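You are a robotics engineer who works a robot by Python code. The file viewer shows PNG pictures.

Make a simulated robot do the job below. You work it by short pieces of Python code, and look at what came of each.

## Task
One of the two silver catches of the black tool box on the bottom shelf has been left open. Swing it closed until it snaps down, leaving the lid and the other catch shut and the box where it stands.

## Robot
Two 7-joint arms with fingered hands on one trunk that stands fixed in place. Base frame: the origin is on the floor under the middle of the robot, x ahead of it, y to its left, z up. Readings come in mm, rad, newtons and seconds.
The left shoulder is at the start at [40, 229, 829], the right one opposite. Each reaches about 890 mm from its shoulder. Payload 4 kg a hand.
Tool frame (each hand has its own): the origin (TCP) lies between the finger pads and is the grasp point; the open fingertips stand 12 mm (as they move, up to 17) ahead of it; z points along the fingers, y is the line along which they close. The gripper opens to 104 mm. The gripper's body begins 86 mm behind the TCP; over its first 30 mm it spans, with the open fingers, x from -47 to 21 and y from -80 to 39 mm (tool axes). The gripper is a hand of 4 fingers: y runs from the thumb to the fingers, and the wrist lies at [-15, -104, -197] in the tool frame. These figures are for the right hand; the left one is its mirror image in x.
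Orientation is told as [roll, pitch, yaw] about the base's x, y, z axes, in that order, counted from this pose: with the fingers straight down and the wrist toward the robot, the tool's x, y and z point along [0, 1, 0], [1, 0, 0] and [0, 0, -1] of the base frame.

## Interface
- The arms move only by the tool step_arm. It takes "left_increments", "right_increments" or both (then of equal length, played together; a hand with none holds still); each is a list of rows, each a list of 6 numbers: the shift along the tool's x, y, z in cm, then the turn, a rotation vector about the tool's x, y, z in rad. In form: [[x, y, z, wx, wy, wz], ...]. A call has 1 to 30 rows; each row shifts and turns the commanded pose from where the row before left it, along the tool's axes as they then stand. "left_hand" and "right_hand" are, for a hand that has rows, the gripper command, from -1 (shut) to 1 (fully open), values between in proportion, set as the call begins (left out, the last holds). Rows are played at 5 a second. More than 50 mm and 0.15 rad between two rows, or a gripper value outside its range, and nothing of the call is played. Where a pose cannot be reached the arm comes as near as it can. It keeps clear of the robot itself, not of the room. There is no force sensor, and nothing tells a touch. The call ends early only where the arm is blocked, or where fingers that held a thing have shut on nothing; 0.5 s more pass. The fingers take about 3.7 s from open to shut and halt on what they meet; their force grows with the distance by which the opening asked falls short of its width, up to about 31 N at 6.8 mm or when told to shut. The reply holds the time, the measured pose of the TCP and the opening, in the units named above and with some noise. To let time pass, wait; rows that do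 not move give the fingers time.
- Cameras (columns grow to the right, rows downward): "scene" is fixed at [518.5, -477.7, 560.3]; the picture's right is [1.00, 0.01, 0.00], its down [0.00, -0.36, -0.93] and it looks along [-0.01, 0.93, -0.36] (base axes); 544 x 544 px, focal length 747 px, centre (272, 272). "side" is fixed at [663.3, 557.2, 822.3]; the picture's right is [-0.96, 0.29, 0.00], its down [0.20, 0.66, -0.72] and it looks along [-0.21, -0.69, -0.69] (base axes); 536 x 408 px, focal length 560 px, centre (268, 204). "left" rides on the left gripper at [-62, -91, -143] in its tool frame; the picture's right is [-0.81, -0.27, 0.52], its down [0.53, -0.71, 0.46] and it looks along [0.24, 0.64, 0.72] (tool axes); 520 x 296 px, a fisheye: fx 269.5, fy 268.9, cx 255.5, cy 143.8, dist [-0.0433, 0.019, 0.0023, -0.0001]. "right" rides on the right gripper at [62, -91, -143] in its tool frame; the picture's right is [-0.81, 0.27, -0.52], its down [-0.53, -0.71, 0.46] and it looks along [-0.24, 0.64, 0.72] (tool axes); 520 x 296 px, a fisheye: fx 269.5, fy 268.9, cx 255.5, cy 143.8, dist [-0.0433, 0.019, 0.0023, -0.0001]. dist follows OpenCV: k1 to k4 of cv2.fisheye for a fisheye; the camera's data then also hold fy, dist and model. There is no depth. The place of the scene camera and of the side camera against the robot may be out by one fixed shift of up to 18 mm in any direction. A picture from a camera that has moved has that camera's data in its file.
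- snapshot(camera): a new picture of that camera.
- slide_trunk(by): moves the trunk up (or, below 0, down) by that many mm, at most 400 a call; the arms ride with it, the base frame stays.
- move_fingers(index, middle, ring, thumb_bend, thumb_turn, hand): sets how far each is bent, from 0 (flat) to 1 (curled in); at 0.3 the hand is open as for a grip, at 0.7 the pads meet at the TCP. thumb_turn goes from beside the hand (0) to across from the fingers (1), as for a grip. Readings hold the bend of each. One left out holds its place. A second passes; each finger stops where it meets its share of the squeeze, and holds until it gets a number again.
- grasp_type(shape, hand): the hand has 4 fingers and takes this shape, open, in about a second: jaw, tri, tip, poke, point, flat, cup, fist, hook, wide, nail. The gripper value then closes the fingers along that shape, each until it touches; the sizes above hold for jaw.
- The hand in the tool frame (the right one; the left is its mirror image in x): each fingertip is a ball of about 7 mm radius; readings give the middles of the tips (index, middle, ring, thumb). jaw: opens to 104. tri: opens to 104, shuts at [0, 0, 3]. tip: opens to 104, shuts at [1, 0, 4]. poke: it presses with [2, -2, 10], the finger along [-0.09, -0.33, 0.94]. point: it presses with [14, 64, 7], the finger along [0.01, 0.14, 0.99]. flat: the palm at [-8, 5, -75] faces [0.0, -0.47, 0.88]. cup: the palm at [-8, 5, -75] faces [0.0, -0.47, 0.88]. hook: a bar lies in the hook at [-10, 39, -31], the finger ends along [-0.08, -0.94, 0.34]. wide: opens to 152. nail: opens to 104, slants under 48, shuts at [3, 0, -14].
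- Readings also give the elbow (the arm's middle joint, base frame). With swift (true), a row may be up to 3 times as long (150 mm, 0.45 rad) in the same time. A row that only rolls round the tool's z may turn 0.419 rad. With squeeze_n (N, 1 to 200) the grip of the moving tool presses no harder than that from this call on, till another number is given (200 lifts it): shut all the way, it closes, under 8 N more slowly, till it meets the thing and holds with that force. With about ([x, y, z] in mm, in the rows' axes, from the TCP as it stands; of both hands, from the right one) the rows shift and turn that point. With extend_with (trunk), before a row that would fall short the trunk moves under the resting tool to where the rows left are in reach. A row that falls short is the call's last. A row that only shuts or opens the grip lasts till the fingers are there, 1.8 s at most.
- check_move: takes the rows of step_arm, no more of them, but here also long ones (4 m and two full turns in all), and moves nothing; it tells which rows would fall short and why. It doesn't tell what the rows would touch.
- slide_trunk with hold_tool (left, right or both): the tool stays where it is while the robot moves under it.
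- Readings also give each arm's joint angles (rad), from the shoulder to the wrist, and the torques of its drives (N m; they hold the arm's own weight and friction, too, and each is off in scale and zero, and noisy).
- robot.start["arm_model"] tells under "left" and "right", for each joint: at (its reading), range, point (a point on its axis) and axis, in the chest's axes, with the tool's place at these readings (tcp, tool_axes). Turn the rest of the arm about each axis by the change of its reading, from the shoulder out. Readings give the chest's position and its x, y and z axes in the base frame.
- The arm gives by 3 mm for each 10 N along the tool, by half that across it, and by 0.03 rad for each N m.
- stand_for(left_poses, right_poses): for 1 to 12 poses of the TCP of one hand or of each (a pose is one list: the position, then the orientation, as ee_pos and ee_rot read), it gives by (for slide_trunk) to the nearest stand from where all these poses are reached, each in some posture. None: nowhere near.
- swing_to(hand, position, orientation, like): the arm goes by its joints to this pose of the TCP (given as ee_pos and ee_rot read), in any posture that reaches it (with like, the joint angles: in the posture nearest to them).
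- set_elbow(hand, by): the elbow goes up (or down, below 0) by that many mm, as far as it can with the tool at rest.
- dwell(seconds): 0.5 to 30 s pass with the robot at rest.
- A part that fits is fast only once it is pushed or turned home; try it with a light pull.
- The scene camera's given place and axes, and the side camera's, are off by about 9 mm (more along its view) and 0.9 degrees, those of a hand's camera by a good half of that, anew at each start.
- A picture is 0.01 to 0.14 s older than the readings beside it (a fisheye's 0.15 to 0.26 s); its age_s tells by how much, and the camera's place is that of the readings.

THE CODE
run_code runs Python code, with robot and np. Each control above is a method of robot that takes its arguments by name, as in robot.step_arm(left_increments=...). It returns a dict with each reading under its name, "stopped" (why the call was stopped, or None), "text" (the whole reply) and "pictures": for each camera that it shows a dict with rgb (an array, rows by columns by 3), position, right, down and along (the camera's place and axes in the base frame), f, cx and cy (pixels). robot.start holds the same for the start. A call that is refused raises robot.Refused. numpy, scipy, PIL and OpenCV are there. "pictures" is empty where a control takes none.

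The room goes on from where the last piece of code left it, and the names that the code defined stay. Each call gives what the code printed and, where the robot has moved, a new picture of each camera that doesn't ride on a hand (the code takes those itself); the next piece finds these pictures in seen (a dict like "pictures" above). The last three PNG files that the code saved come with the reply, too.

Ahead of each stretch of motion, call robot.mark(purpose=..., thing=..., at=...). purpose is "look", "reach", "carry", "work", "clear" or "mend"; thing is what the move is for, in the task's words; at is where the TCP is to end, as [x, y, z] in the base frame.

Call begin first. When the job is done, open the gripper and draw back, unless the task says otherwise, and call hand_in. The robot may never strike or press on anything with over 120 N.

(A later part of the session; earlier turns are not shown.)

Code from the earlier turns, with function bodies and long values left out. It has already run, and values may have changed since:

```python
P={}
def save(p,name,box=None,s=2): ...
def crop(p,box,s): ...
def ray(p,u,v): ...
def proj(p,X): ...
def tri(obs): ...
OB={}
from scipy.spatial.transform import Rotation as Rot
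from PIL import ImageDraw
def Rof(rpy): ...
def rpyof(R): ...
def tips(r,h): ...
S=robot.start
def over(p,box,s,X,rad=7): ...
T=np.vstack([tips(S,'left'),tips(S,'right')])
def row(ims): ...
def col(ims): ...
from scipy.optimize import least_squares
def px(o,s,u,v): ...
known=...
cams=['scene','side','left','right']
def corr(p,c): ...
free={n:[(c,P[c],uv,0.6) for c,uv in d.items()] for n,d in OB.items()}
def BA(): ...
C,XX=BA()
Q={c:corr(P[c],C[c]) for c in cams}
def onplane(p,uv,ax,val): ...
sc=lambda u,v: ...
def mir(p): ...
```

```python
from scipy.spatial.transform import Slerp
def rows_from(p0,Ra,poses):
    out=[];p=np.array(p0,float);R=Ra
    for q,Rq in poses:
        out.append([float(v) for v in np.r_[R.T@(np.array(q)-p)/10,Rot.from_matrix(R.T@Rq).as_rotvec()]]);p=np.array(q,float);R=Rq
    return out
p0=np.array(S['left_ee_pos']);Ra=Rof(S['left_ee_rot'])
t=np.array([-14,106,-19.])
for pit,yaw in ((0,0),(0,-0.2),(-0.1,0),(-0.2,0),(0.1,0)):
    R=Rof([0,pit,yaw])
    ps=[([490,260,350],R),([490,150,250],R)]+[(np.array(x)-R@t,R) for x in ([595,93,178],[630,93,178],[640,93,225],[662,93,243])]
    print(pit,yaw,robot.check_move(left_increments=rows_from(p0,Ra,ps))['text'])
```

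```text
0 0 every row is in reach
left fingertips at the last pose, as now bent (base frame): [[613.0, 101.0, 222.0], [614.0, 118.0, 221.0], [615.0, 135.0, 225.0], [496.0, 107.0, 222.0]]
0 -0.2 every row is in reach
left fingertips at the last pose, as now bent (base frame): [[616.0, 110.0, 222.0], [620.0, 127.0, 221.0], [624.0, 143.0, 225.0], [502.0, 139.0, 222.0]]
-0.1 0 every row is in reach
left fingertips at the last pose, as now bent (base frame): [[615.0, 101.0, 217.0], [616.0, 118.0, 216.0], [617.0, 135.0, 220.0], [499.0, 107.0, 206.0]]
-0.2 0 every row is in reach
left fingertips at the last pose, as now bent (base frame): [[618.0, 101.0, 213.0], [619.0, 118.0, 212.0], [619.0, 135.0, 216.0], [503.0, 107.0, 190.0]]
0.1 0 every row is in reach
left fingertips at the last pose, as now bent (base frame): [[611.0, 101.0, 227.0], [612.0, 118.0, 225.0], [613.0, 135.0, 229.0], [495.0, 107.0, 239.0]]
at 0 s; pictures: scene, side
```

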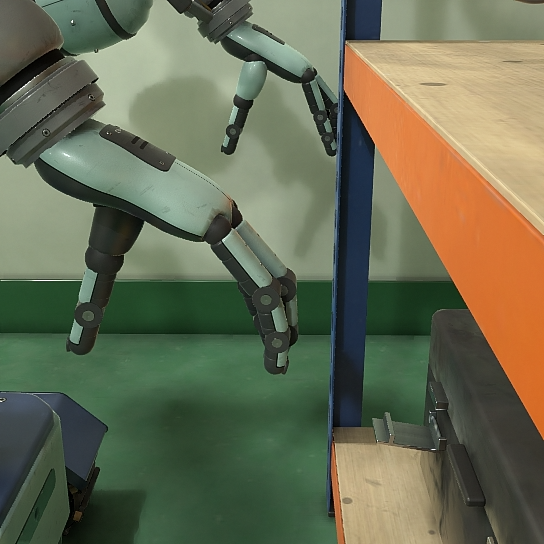

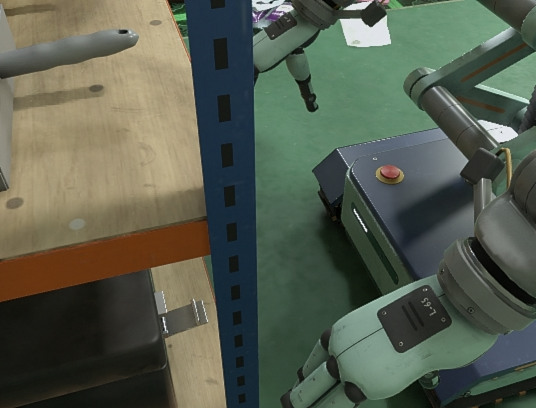

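```python
def bez(Pts,s):
    Pts=[np.array(p,float) for p in Pts]
    while len(Pts)>1: Pts=[(1-s)*a+s*b for a,b in zip(Pts[:-1],Pts[1:])]
    return Pts[0]
def path(Pts,Ra,Rb,n):
    ss=np.linspace(0,1,300);pp=np.array([bez(Pts,s) for s in ss]);L=np.r_[0,np.cumsum(np.linalg.norm(np.diff(pp,axis=0),axis=1))]
    sl=Slerp([0,1],Rot.from_matrix([Ra,Rb]));out=[]
    for k in range(1,n+1):
        u=k/n;u=u*u*(3-2*u)
        out.append((bez(Pts,np.interp(u*L[-1],L,ss)),sl(u).as_matrix()))
    return out
def show(r):
    print(r['stopped'],{k:r[k] for k in r if k.startswith('left') or k in('time','chest position','right_ee_pos')}); print('tips',tips(r,'left').round(1))
Rb=Rof([0,-0.08,0]);goal=[492,107,151]
ps=path([p0,[465,325,368],[478,150,215],goal],Ra,Rb,14)
print(np.array([p for p,_ in ps]).round())
rows=rows_from(p0,Ra,ps)
ck=robot.check_move(left_increments=rows)['text'];print(ck)
if ck.startswith('every row'):
    robot.mark(purpose='reach',thing='open silver catch of the black tool box',at=goal)
    r=robot.step_arm(left_increments=rows);show(r)
    cmd=(np.array(goal,float),Rb)
    if r['stopped'] is None:
        r=robot.move_fingers(index=0,middle=0.7,ring=0.7,hand='left');show(r)
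    r=robot.snapshot(camera='left');L1=r['pictures']['left'];save(L1,'l.png')
```

```text
[[529. 356. 398.]
 [518. 348. 390.]
 [507. 333. 377.]
 [497. 313. 358.]
 [489. 288. 336.]
 [484. 261. 311.]
 [481. 232. 284.]
 [481. 204. 257.]
 [482. 178. 231.]
 [484. 154. 206.]
 [486. 134. 185.]
 [489. 119. 167.]
 [491. 110. 155.]
 [492. 107. 151.]]
every row is in reach
left fingertips at the last pose, as now bent (base frame): [[549.0, 101.0, 153.0], [550.0, 118.0, 152.0], [551.0, 135.0, 156.0], [432.0, 107.0, 144.0]]
None {'time': 3.9, 'left_ee_pos': [491.2, 106.5, 149.8], 'left_ee_rot': [0.002, -0.08, 0.001], 'left_finger_gap': 103.9, 'left_shape': 'jaw', 'left_bend': [0.3, 0.3, 0.3, 0.3, 0.97], 'left_fingertips': [[-6.6, 58.1, 3.3], [10.8, 59.4, 4.0], [28.3, 59.8, -0.2], [-0.1, -58.9, 1.8]], 'left_joint angles': [0.155, 0.115, -0.595, 1.105, -0.426, -0.599, 0.923], 'left_joint torques': [6.81, -1.49, 1.37, 4.99, -0.32, 0.69, -0.17], 'left_elbow': [117.3, 249.8, 492.4], 'right_ee_pos': [470.7, -82.2, 370.8], "left joints allow a turn about the tool's z of": [0.698, 0.0], 'chest position': [10.1, -0.7, 827.0]}
tips [[549.4 100.  151.1]
 [550.7 117.4 150.6]
 [550.8 134.9 154.8]
 [432.6 106.3 143.3]]
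None {'time': 5.2, 'left_ee_pos': [491.3, 106.5, 149.9], 'left_ee_rot': [0.002, -0.08, 0.001], 'left_finger_gap': 121.5, 'left_shape': 'fingers', 'left_bend': [0.16, 0.62, 0.67, 0.33, 0.97], 'left_fingertips': [[-10.5, 76.8, -6.2], [11.1, 15.1, 6.0], [28.3, 11.5, 0.7], [-0.1, -58.9, 1.8]], 'left_joint angles': [0.155, 0.115, -0.595, 1.105, -0.428, -0.599, 0.922], 'left_joint torques': [7.12, -2.2, 1.46, 4.83, -0.39, 0.74, -0.16], 'left_elbow': [117.3, 249.8, 492.4], 'right_ee_pos': [470.7, -82.2, 370.8], 'chest position': [10.1, -0.7, 827.0]}
tips [[567.4  96.1 162.2]
 [506.8 117.6 145.1]
 [502.8 134.8 150.2]
 [432.7 106.3 143.4]]
at 5 s; pictures: scene, side, l.png
```

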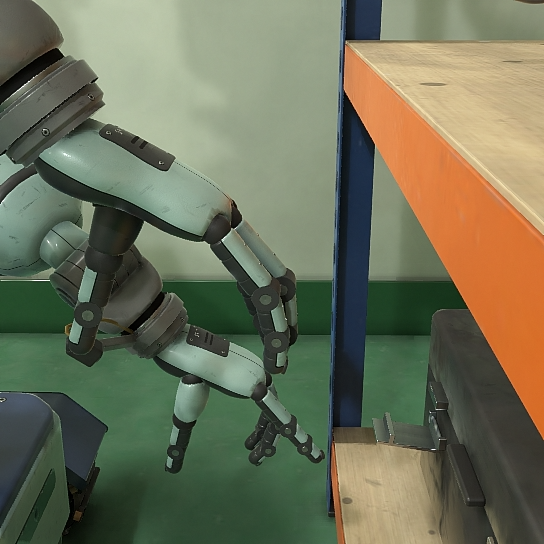

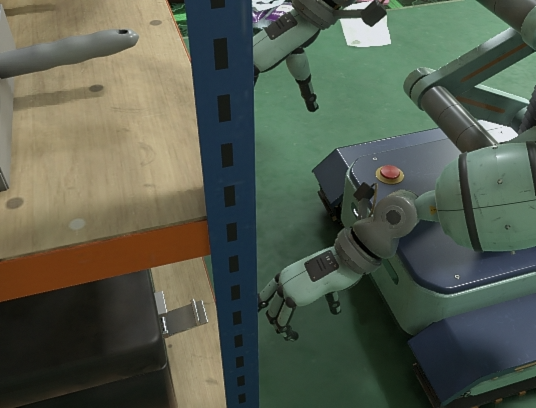

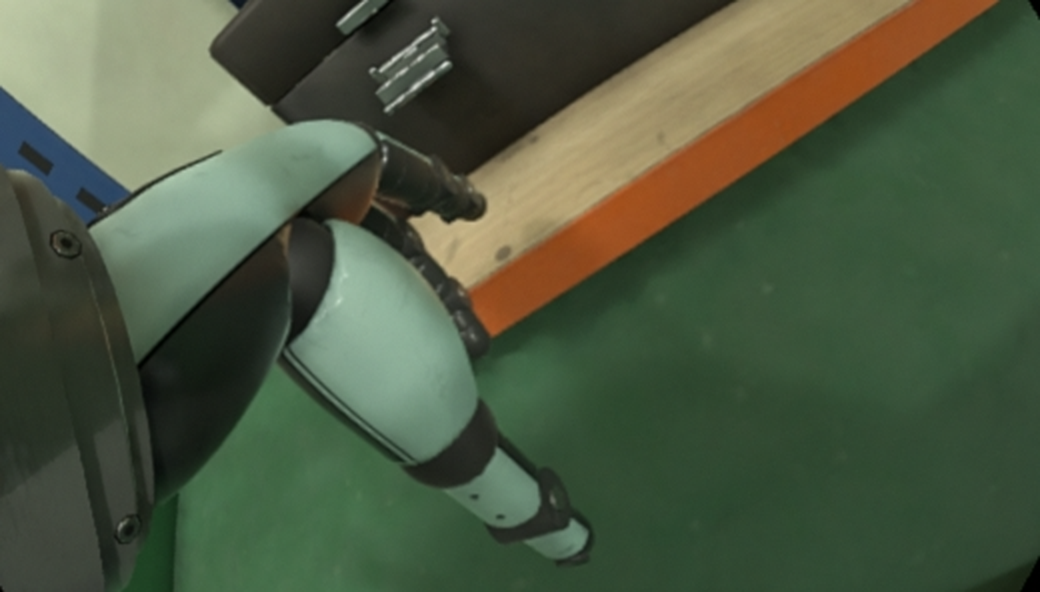

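```python
def snap():
    D={}
    for c in cams:
        r=robot.snapshot(camera=c);D[c]=r['pictures'][c]
    return r,D
r,P1=snap();show(r)
T1=tips(r,'left');Q1={c:corr(P1[c],C[c]) for c in cams}
over(Q1['scene'],(150,360,460,500),5,T1).save('a.png')
XA=np.array([XX[n] for n in XX])
row([over(Q1['left'],(160,0,270,140),6,XA,1),over(Q1['side'],(230,260,360,360),6,T1)]).save('b.png')
over(Q1['right'],(0,0,260,200),5,T1).save('c.png')
```

```text
None {}
Traceback (most recent call last):
  File "code10", line 7, in <module>
    r,P1=snap();show(r)
                ~~~~^^^
  File "code9", line 14, in show
    print(r['stopped'],{k:r[k] for k in r if k.startswith('left') or k in('time','chest position','right_ee_pos')}); print('tips',tips(r,'left').round(1))
                                                                                                                                  ~~~~^^^^^^^^^^
  File "code4", line 7, in tips
    def tips(r,h): return np.array(r[h+'_ee_pos'])+np.array(r[h+'_fingertips'])@Rof(r[h+'_ee_rot']).T
                                   ~^^^^^^^^^^^^^
KeyError: 'left_ee_pos'
at 5 s; pictures: none, as the robot has not moved
```

```python
r=robot.dwell(seconds=0.5);show(r)
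_,P1=snap()
T1=tips(r,'left');Q1={c:corr(P1[c],C[c]) for c in cams}
over(Q1['scene'],(150,360,460,500),5,T1).save('a.png')
XA=np.array([XX[n] for n in XX])
row([over(Q1['left'],(160,0,270,140),6,XA,1),over(Q1['side'],(230,260,360,360),6,T1)]).save('b.png')
over(Q1['right'],(0,0,260,200),5,T1).save('c.png')
```

```text
None {'time': 5.7, 'left_ee_pos': [491.3, 106.5, 149.8], 'left_ee_rot': [0.002, -0.08, 0.001], 'left_finger_gap': 130.6, 'left_shape': 'fingers', 'left_bend': [0.1, 0.7, 0.69, 0.33, 0.97], 'left_fingertips': [[-10.7, 84.9, -12.4], [11.2, 7.3, 4.6], [27.7, 8.0, 1.4], [-0.1, -58.9, 1.8]], 'left_joint angles': [0.155, 0.115, -0.595, 1.105, -0.428, -0.599, 0.922], 'left_joint torques': [7.15, -2.12, 1.5, 4.79, -0.38, 0.71, -0.17], 'left_elbow': [117.3, 249.8, 492.4], 'right_ee_pos': [470.7, -82.2, 370.8], 'chest position': [10.1, -0.7, 827.0]}
tips [[574.9  95.9 168.9]
 [498.9 117.7 145.8]
 [499.4 134.2 149.1]
 [432.7 106.3 143.3]]
at 6 s; pictures: scene, side, a.png, b.png, c.png
```

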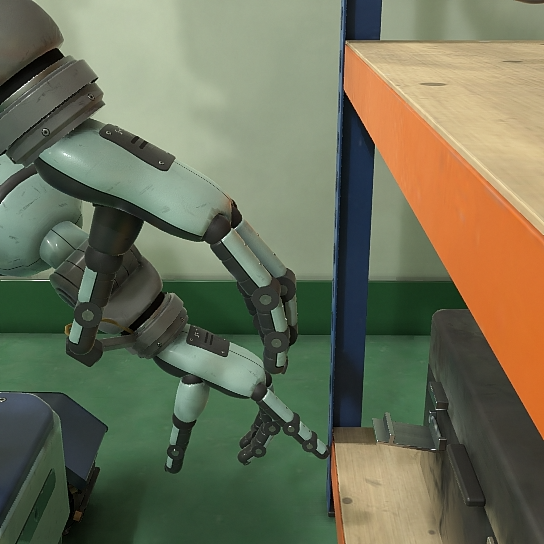

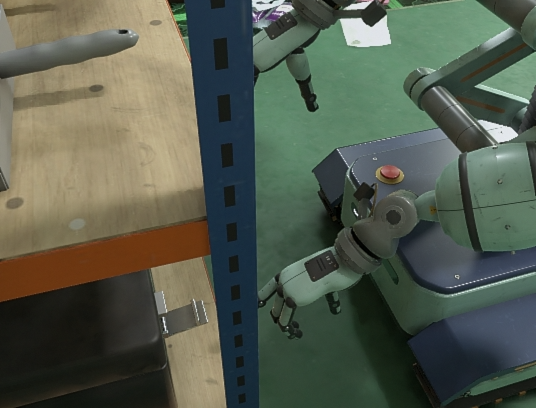

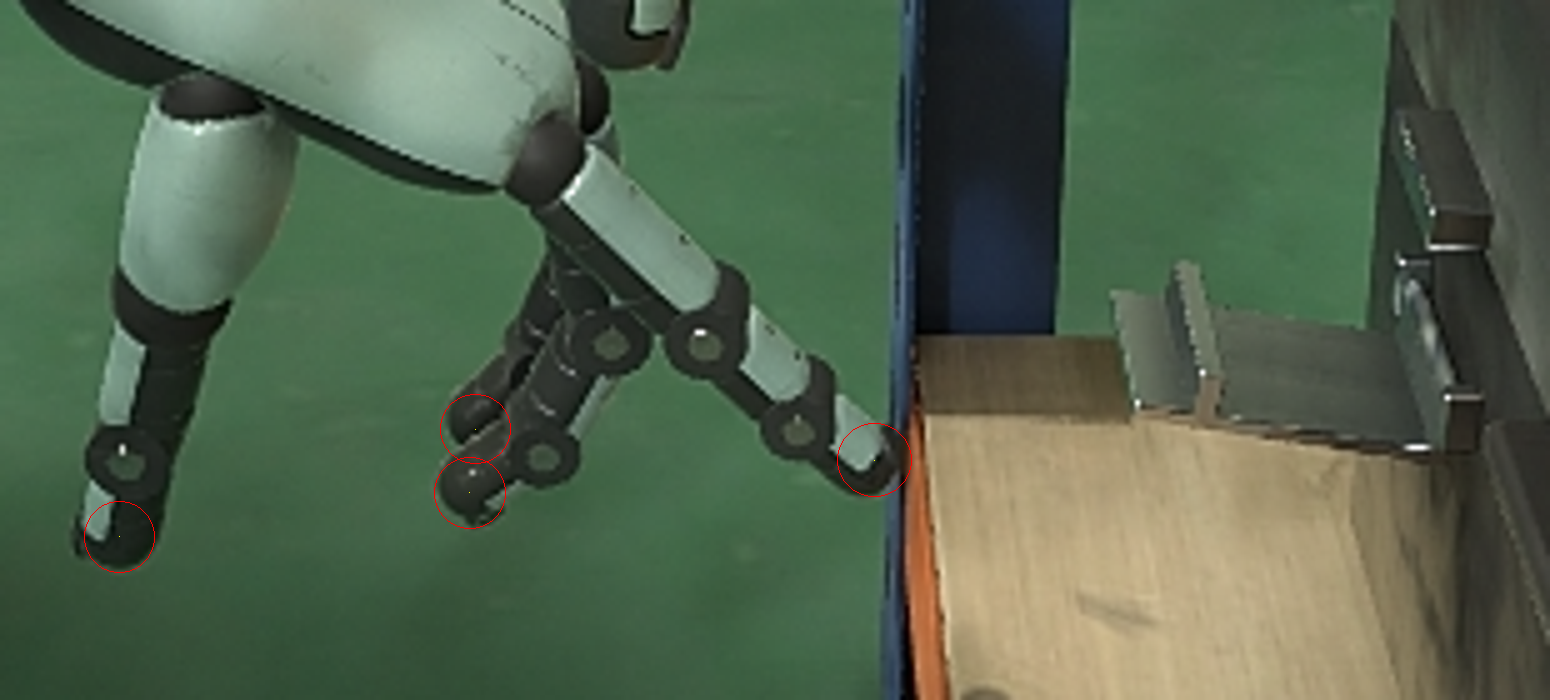

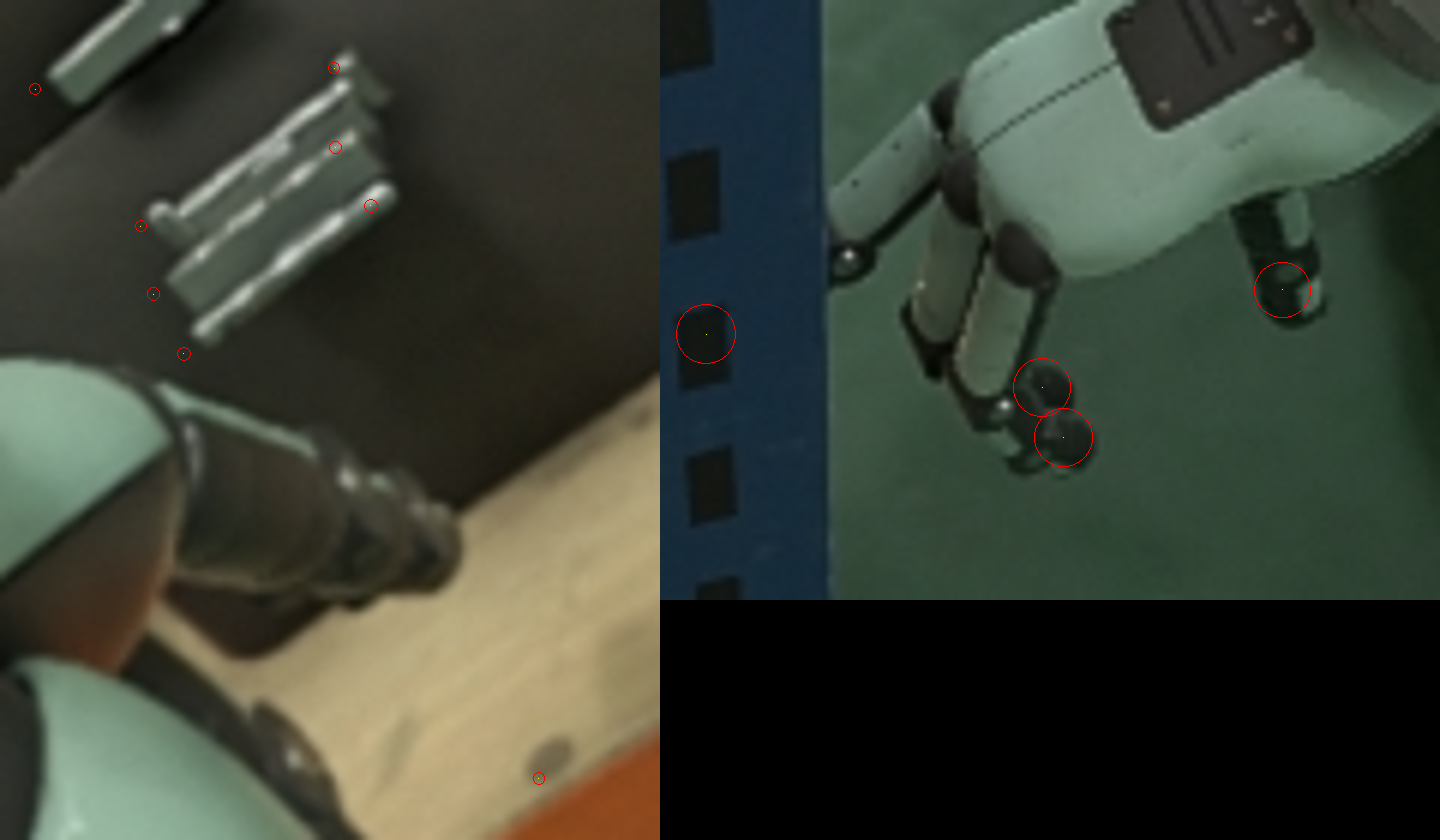

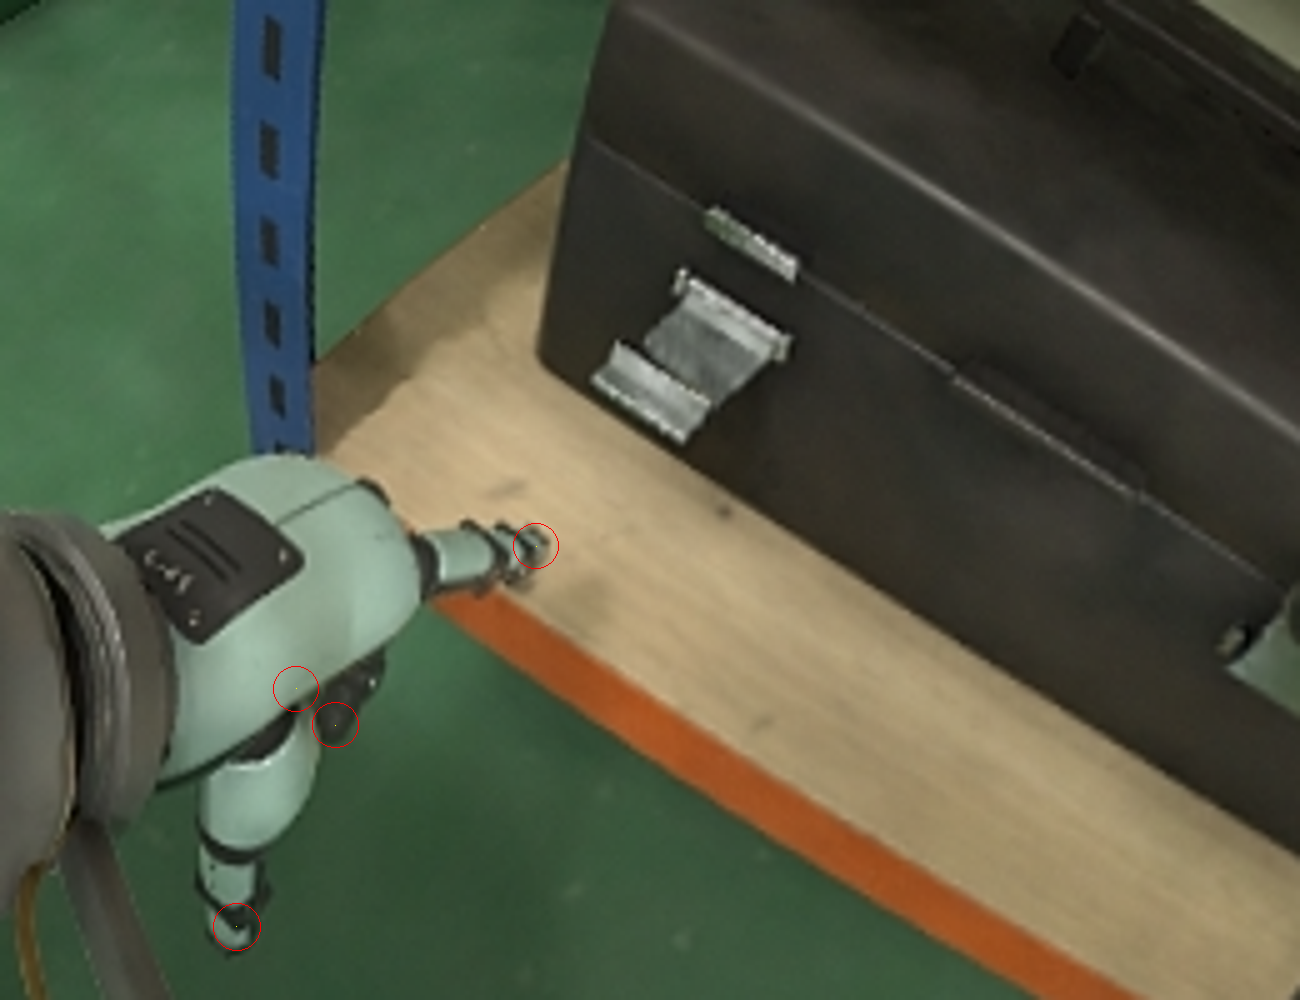

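```python
for n,uv in dict(tipL=(197,332),tipR=(388,186),hookL=(168,278),hookR=(353,130),keepL=(50,73),cheekL=(152,212),cheekR=(349,54),knot1=(550,758)).items():
    free[n].append(('left',P1['left'],px((160,0),6,*uv),0.8))
known+= [('scene',P1['scene'],T1[3],px((150,360),5,118,532),1),('scene',P1['scene'],T1[1],px((150,360),5,472,487),1),('side',P1['side'],T1[3],px((230,260),6,1290-660,295),1),('side',P1['side'],T1[2],px((230,260),6,1067-660,443),1)]
C,XX=BA()
t=np.array([-11,95,-26.])
yc=np.mean([XX[n][1] for n in('tipL','tipR','keepL','keepR')]);print(yc)
Rb=Rof([0,-0.16,0]);goal=np.array([626,yc,175])-Rb@t
ps=path([cmd[0],goal],cmd[1],Rb,6)
rows=rows_from(*cmd,ps)
ck=robot.check_move(left_increments=rows)['text'];print(ck)
if ck.startswith('every row') and abs(XX['tipR'][2]-194.7)<3 and abs(XX['tipR'][0]-619.3)<3:
    robot.mark(purpose='reach',thing='open silver catch of the black tool box',at=[float(v) for v in goal])
    r=robot.step_arm(left_increments=rows);show(r);cmd=(goal,Rb)
    _,P1=snap();T1=tips(r,'left');Q1={c:corr(P1[c],C[c]) for c in cams}
    over(Q1['scene'],(280,360,470,490),7,T1).save('a.png')
    row([over(Q1['left'],(160,0,290,140),5,T1),over(Q1['side'],(130,260,260,360),6,T1)]).save('b.png')
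```

```text
scene [ 11.4  -5.8 -17.9] [ 0.25  0.33 -0.1 ]
side [-8.7 -8.7  8.1] [-0.13  0.32  0.31]
left [-0.6  6.   5.3] [-0.25  0.42 -0.07]
right [ 0.6  7.2 -2. ] [-0.14  0.34  0.13]
tipL [619.5 109.3 195.5] [0.8 0.9 0.9]
tipR [619.7  72.6 195.5] [0.8 0.9 0.9]
hookL [631.3 109.2 202.4] [0.8 0.9 0.9]
hookR [630.9  72.1 202.9] [0.8 0.9 0.9]
keepL [669.4 108.2 235.3] [0.9 1.  0.9]
keepR [668.9  72.9 235.4] [0.8 1.  0.9]
cheekL [673.2 113.  201.2] [0.9 1.  1. ]
cheekR [673.1  67.5 201.8] [0.9 1.  1. ]
knot1 [600.4 112.3 100.1] [1.  1.1 1.1]
20.41266772019643 [ 0.8 -1.   0.7  0.8 -0.6 -0.9  0.4  0.6 -0.2  0.2  0.1  1.  -0.2  0.6
  0.5 -0.2  1.7  1.5 -0.6  1.1 -0.2  0.2  2.1 -0.6 -0.4  0.9  0.3  0.5
  0.   0.1 -0.7 -4.7  0.9  0.2 -1.1 -0.5  0.4 -0.   0.8  1.1 -0.2  0.1
 -0.7 -0.3 -0.8 -0.4 -0.4 -0.3  0.2  0.2  1.   0.3 -0.1 -0.6  0.1 -0.2
  0.1  0.4  0.2 -0.3  0.3  0.1 -0.4 -0.5 -0.8 -0.  -0.5  0.1  0.5  0.1
  0.3  0.2 -0.1  0.8 -0.2  0.1 -0.9 -0.2  0.5  0.   0.1 -0.2 -0.2 -0.2
 -0.  -0.6  0.4 -0.1 -0.2  0.1  0.2  0.1 -0.6 -0.5 -0.3 -0.4  0.4 -0.3
  0.2 -0.   0.1 -0.3  0.2  1.2  0.4  0.1 -0.7 -0.2 -0.1  0.1 -0.3 -0.1
 -0.1 -0.   0.5  0.2  0.5  0.1 -0.2  0.1  0.5  0.9  0.8  0.6 -0.5  0.1
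 -0.2  0.2 -0.2  0.2  0.2  0.   0.5 -0.2 -0.  -0.1 -0.1 -0.3 -0.7  0.4
  0.5 -0.2  0.5]
90.734855536017
every row is in reach
left fingertips at the last pose, as now bent (base frame): [[617.0, 91.0, 161.0], [543.0, 113.0, 132.0], [543.0, 129.0, 135.0], [478.0, 101.0, 123.0]]
None {'time': 8.2, 'left_ee_pos': [536.6, 100.4, 133.8], 'left_ee_rot': [-0.004, -0.157, 0.0], 'left_finger_gap': 144.8, 'left_shape': 'fingers', 'left_bend': [0.0, 0.7, 0.69, 0.33, 0.97], 'left_fingertips': [[-11.7, 97.6, -26.2], [11.2, 7.3, 4.6], [27.7, 8.0, 1.4], [-0.1, -58.9, 1.8]], 'left_joint angles': [0.44, 0.148, -1.086, 0.771, -0.545, -0.527, 1.559], 'left_joint torques': [9.25, -1.23, 2.46, 3.37, -0.55, 0.06, -0.16], 'left_elbow': [199.4, 252.5, 524.3], 'right_ee_pos': [470.6, -82.2, 370.8], "left joints allow a turn about the tool's z of": [1.047, -0.175], 'chest position': [10.2, -0.7, 827.3]}
tips [[628.9  88.8 175. ]
 [544.5 111.6 130.4]
 [544.7 128.1 133.6]
 [478.7 100.3 122.8]]
at 8 s; pictures: scene, side, a.png, b.png
```

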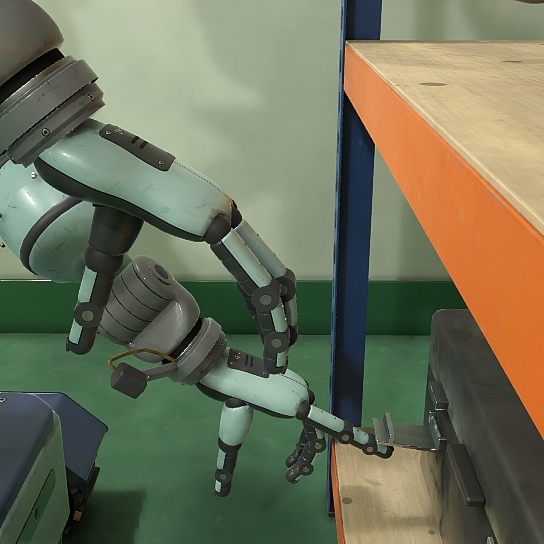

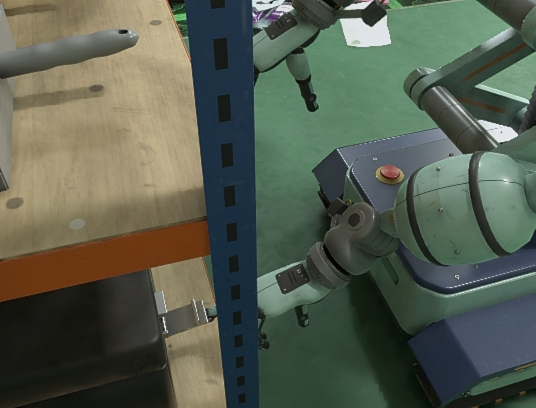

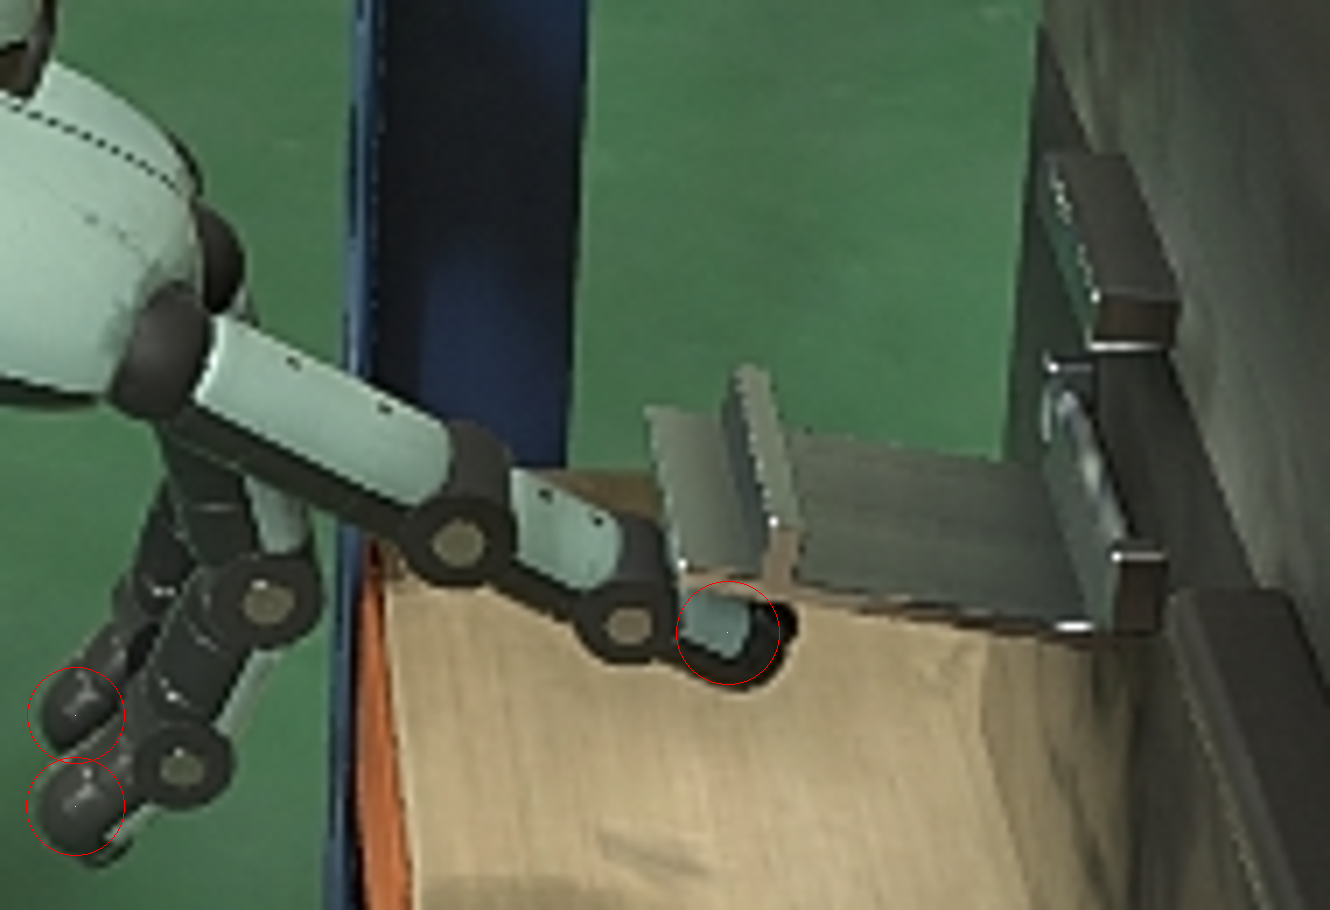

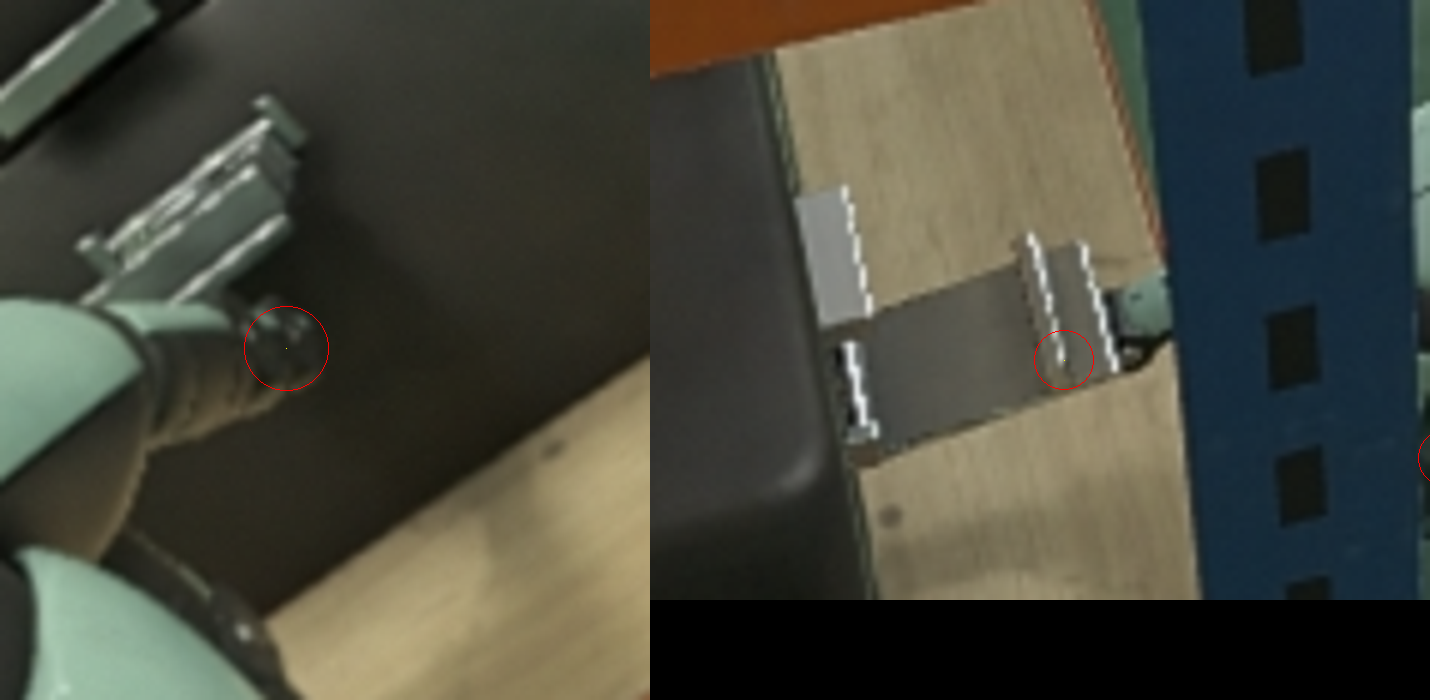

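```python
t=np.array(r['left_fingertips'][0]);H=np.array([676.3,91.5,195.7])
def ball(th,s,n=17.5):
    a=np.radians(th);return H+s*np.array([-np.sin(a),0,np.cos(a)])+n*np.array([-np.cos(a),0,-np.sin(a)])
ps=[]
for th in (87,79,70,61,52,43,34,26,19,13,8,4,1.5,-0.5):
    u=(93-th)/93.5;R=Rof([0,-0.16-0.2*u,0]);b=ball(th,48-3.5*u);ps.append((b-R@t,R))
print(b,ps[-1][0])
rows=rows_from(*cmd,ps)
ck=robot.check_move(left_increments=rows)['text'];print(ck)
def look():
    global P1,T1,Q1
    _,P1=snap();T1=tips(r,'left');Q1={c:corr(P1[c],C[c]) for c in cams}
    row([crop(P['scene'],(380,350,470,470),8),over(Q1['scene'],(380,350,470,470),8,T1)]).save('a.png')
    row([crop(Q1['left'],(160,0,290,160),5),over(Q1['side'],(130,260,220,350),9,T1)]).save('b.png')
    crop(Q1['right'],(60,0,300,170),5).save('c.png')
if ck.startswith('every row'):
    robot.mark(purpose='work',thing='open silver catch of the black tool box',at=[float(v) for v in ps[-1][0]])
    r=robot.step_arm(left_increments=rows);show(r);cmd=ps[-1];look()
```

```text
[659.18899718  91.5        240.35101995] [577.0750521 103.2       181.448558 ]
every row is in reach
left fingertips at the last pose, as now bent (base frame): [[658.0, 91.0, 241.0], [584.0, 114.0, 181.0], [584.0, 131.0, 184.0], [522.0, 103.0, 159.0]]
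None {'time': 11.5, 'left_ee_pos': [576.4, 102.4, 181.1], 'left_ee_rot': [-0.001, -0.369, 0.0], 'left_finger_gap': 142.0, 'left_shape': 'fingers', 'left_bend': [0.02, 0.7, 0.69, 0.33, 0.97], 'left_fingertips': [[-11.7, 95.0, -24.1], [11.2, 7.3, 4.6], [27.7, 8.0, 1.4], [-0.1, -58.9, 1.8]], 'left_joint angles': [0.419, 0.183, -1.031, 0.881, -0.864, -0.576, 1.759], 'left_joint torques': [10.16, -1.98, 2.77, 3.32, -0.45, 0.02, -0.2], 'left_elbow': [194.9, 265.6, 520.7], 'right_ee_pos': [470.6, -82.2, 370.8], "left joints allow a turn about the tool's z of": [1.571, -0.175], 'chest position': [10.1, -0.7, 827.3]}
tips [[656.3  90.7 237.9]
 [584.9 113.6 179.4]
 [584.4 130.1 182.7]
 [522.1 102.3 158.2]]
at 11 s; pictures: scene, side, a.png, b.png, c.png
```

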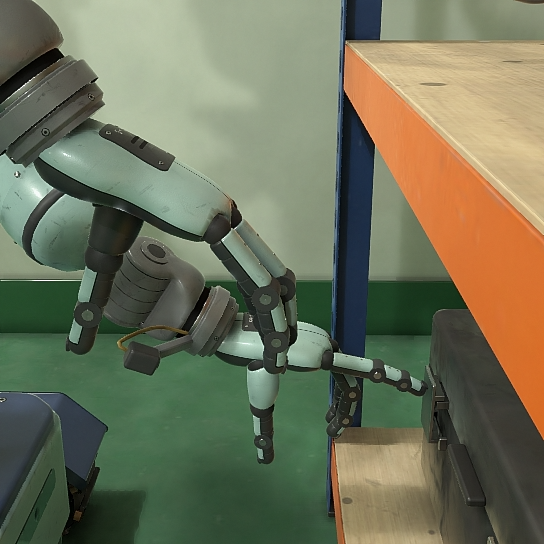

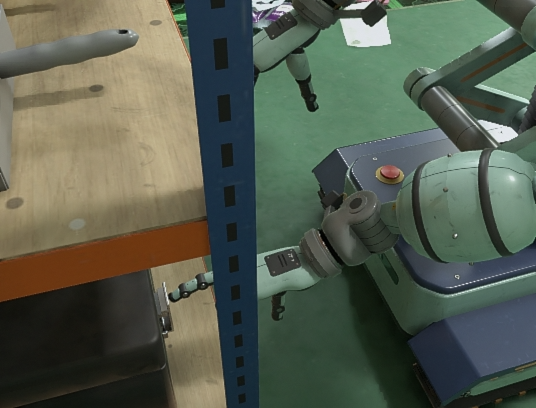

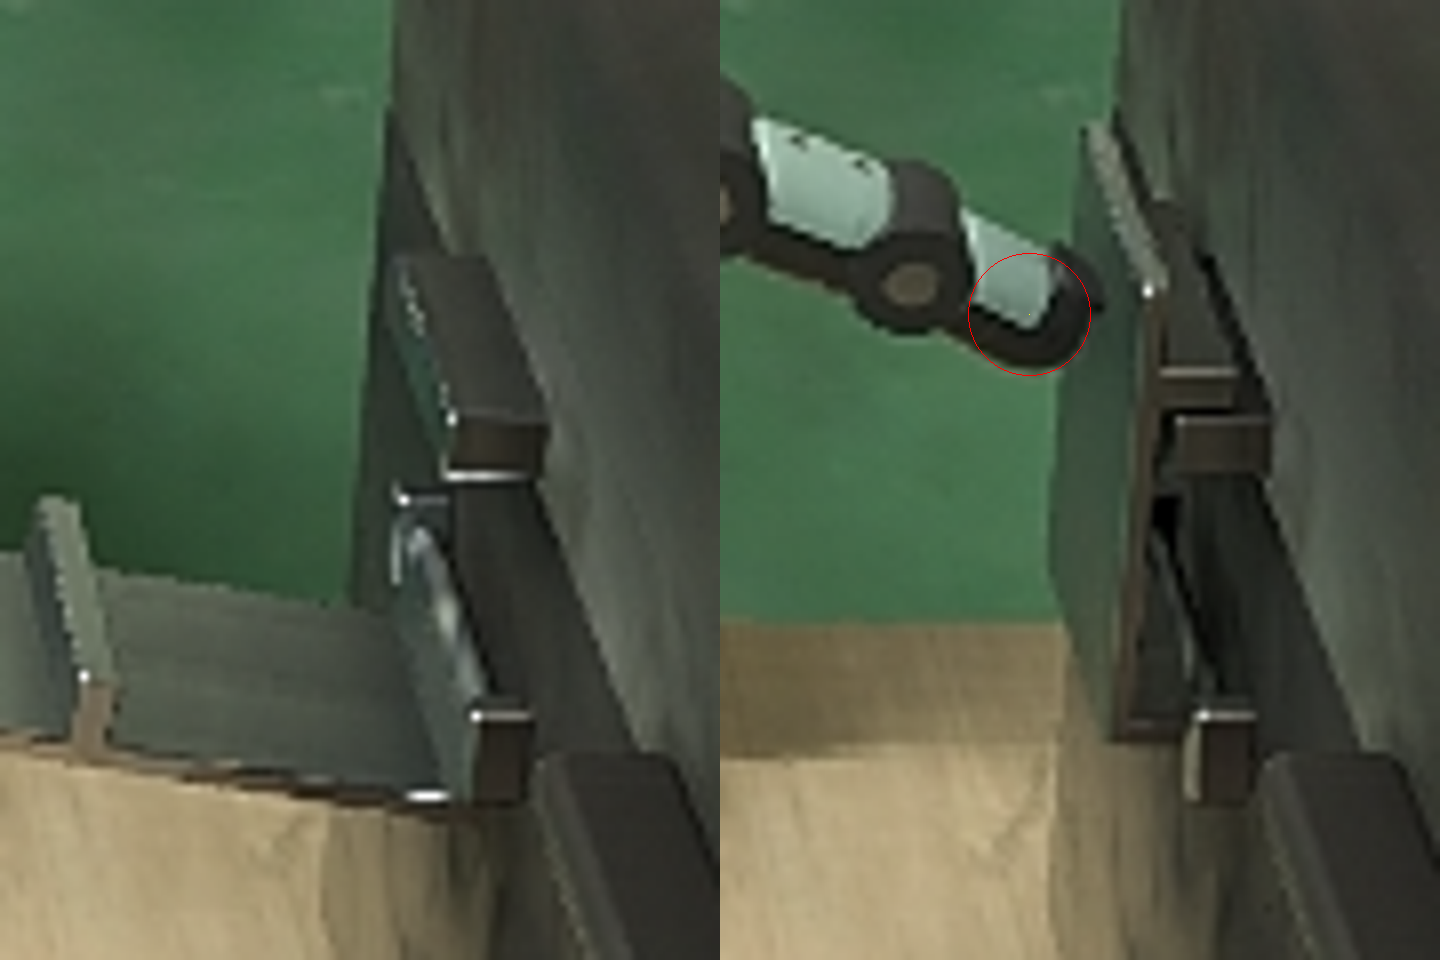

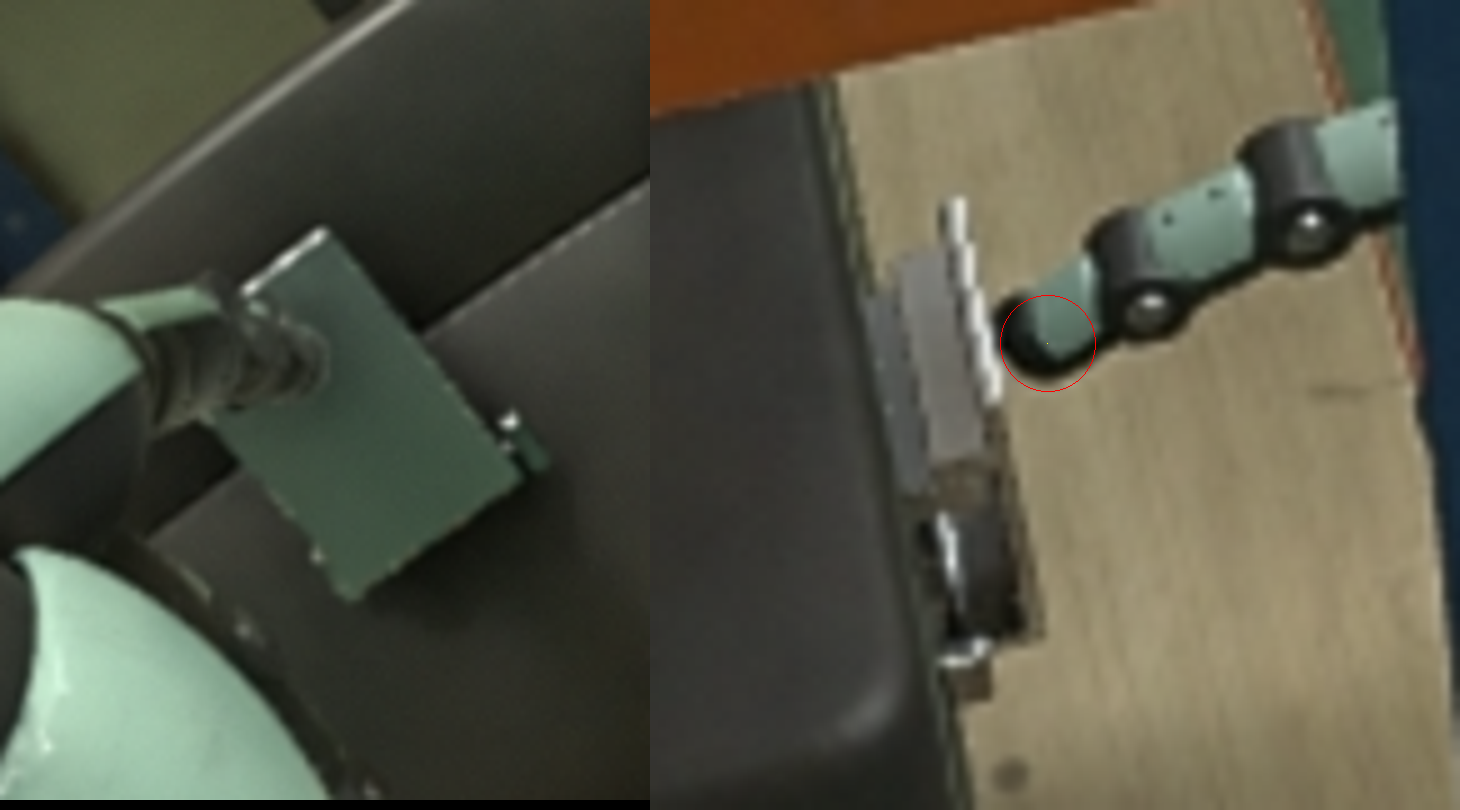

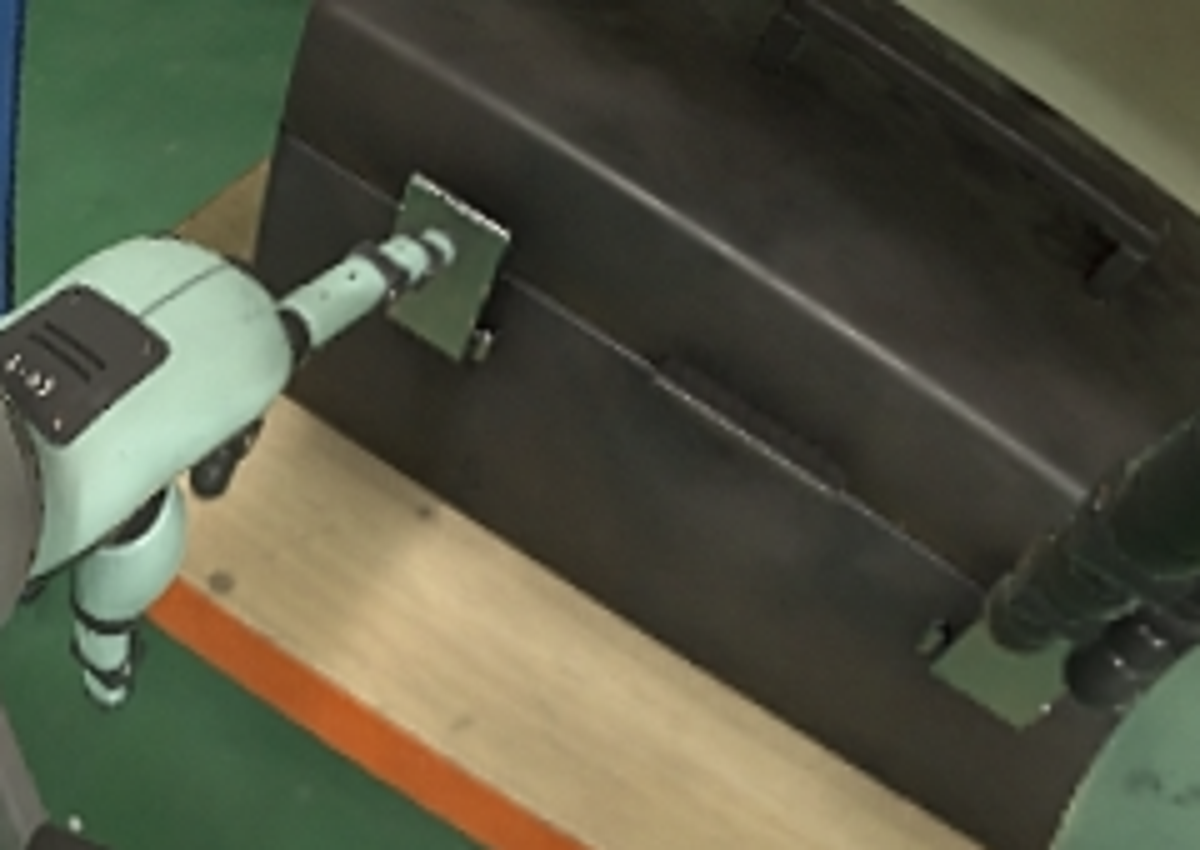

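```python
ims=[np.asarray(robot.snapshot(camera='scene')['pictures']['scene']['rgb']).astype(float) for _ in range(6)]
q=dict(Q1['scene']);q['rgb']=np.clip(255*(np.mean(ims,0)/255)**0.6,0,255)
box=(415,360,455,455);s=14
im=crop(q,box,s);im2=im.copy();d=ImageDraw.Draw(im2)
s8=lambda u,v:px((380,350),8,u-720,v)
for n,uv,y in [('top outer near',(1145,292),72.6),('bot outer near',(1113,740),72.6),('top outer far',(1082,128),109.3),('bot outer far',(1050,575),109.3),('keeper ft',(1176,418),72.9),('keeper bt',(1271,420),72.9),('hook end',(1236,371),72.6),('hook root',(1162,371),72.6)]:
    print(n,onplane(q,s8(*uv),1,y))
x0=onplane(q,s8(1113,740),1,72.6)[0]
for y in(72.6,109.3):
    uv=proj(q,[[x0,y,185],[x0,y,258]]);d.line([tuple((a+.5-box[:2])*s) for a in uv],fill='red')
row([im,im2,crop(q,(478,525,503,544),14)]).save('a.png')
print('other catch top far outer',onplane(q,sc(764,1063),2,251))
```

```text
top outer near [664.6  72.6 251.1]
bot outer near [665.6  72.6 194.7]
top outer far [664.5 109.3 251.3]
bot outer far [665.3 109.3 192.6]
keeper ft [669.3  72.9 235.5]
keeper bt [679.6  72.9 235.3]
hook end [675.2  72.6 241.5]
hook root [667.2  72.6 241.4]
other catch top far outer [ 662.4 -114.9  251. ]
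at 11 s; pictures: a.png
```

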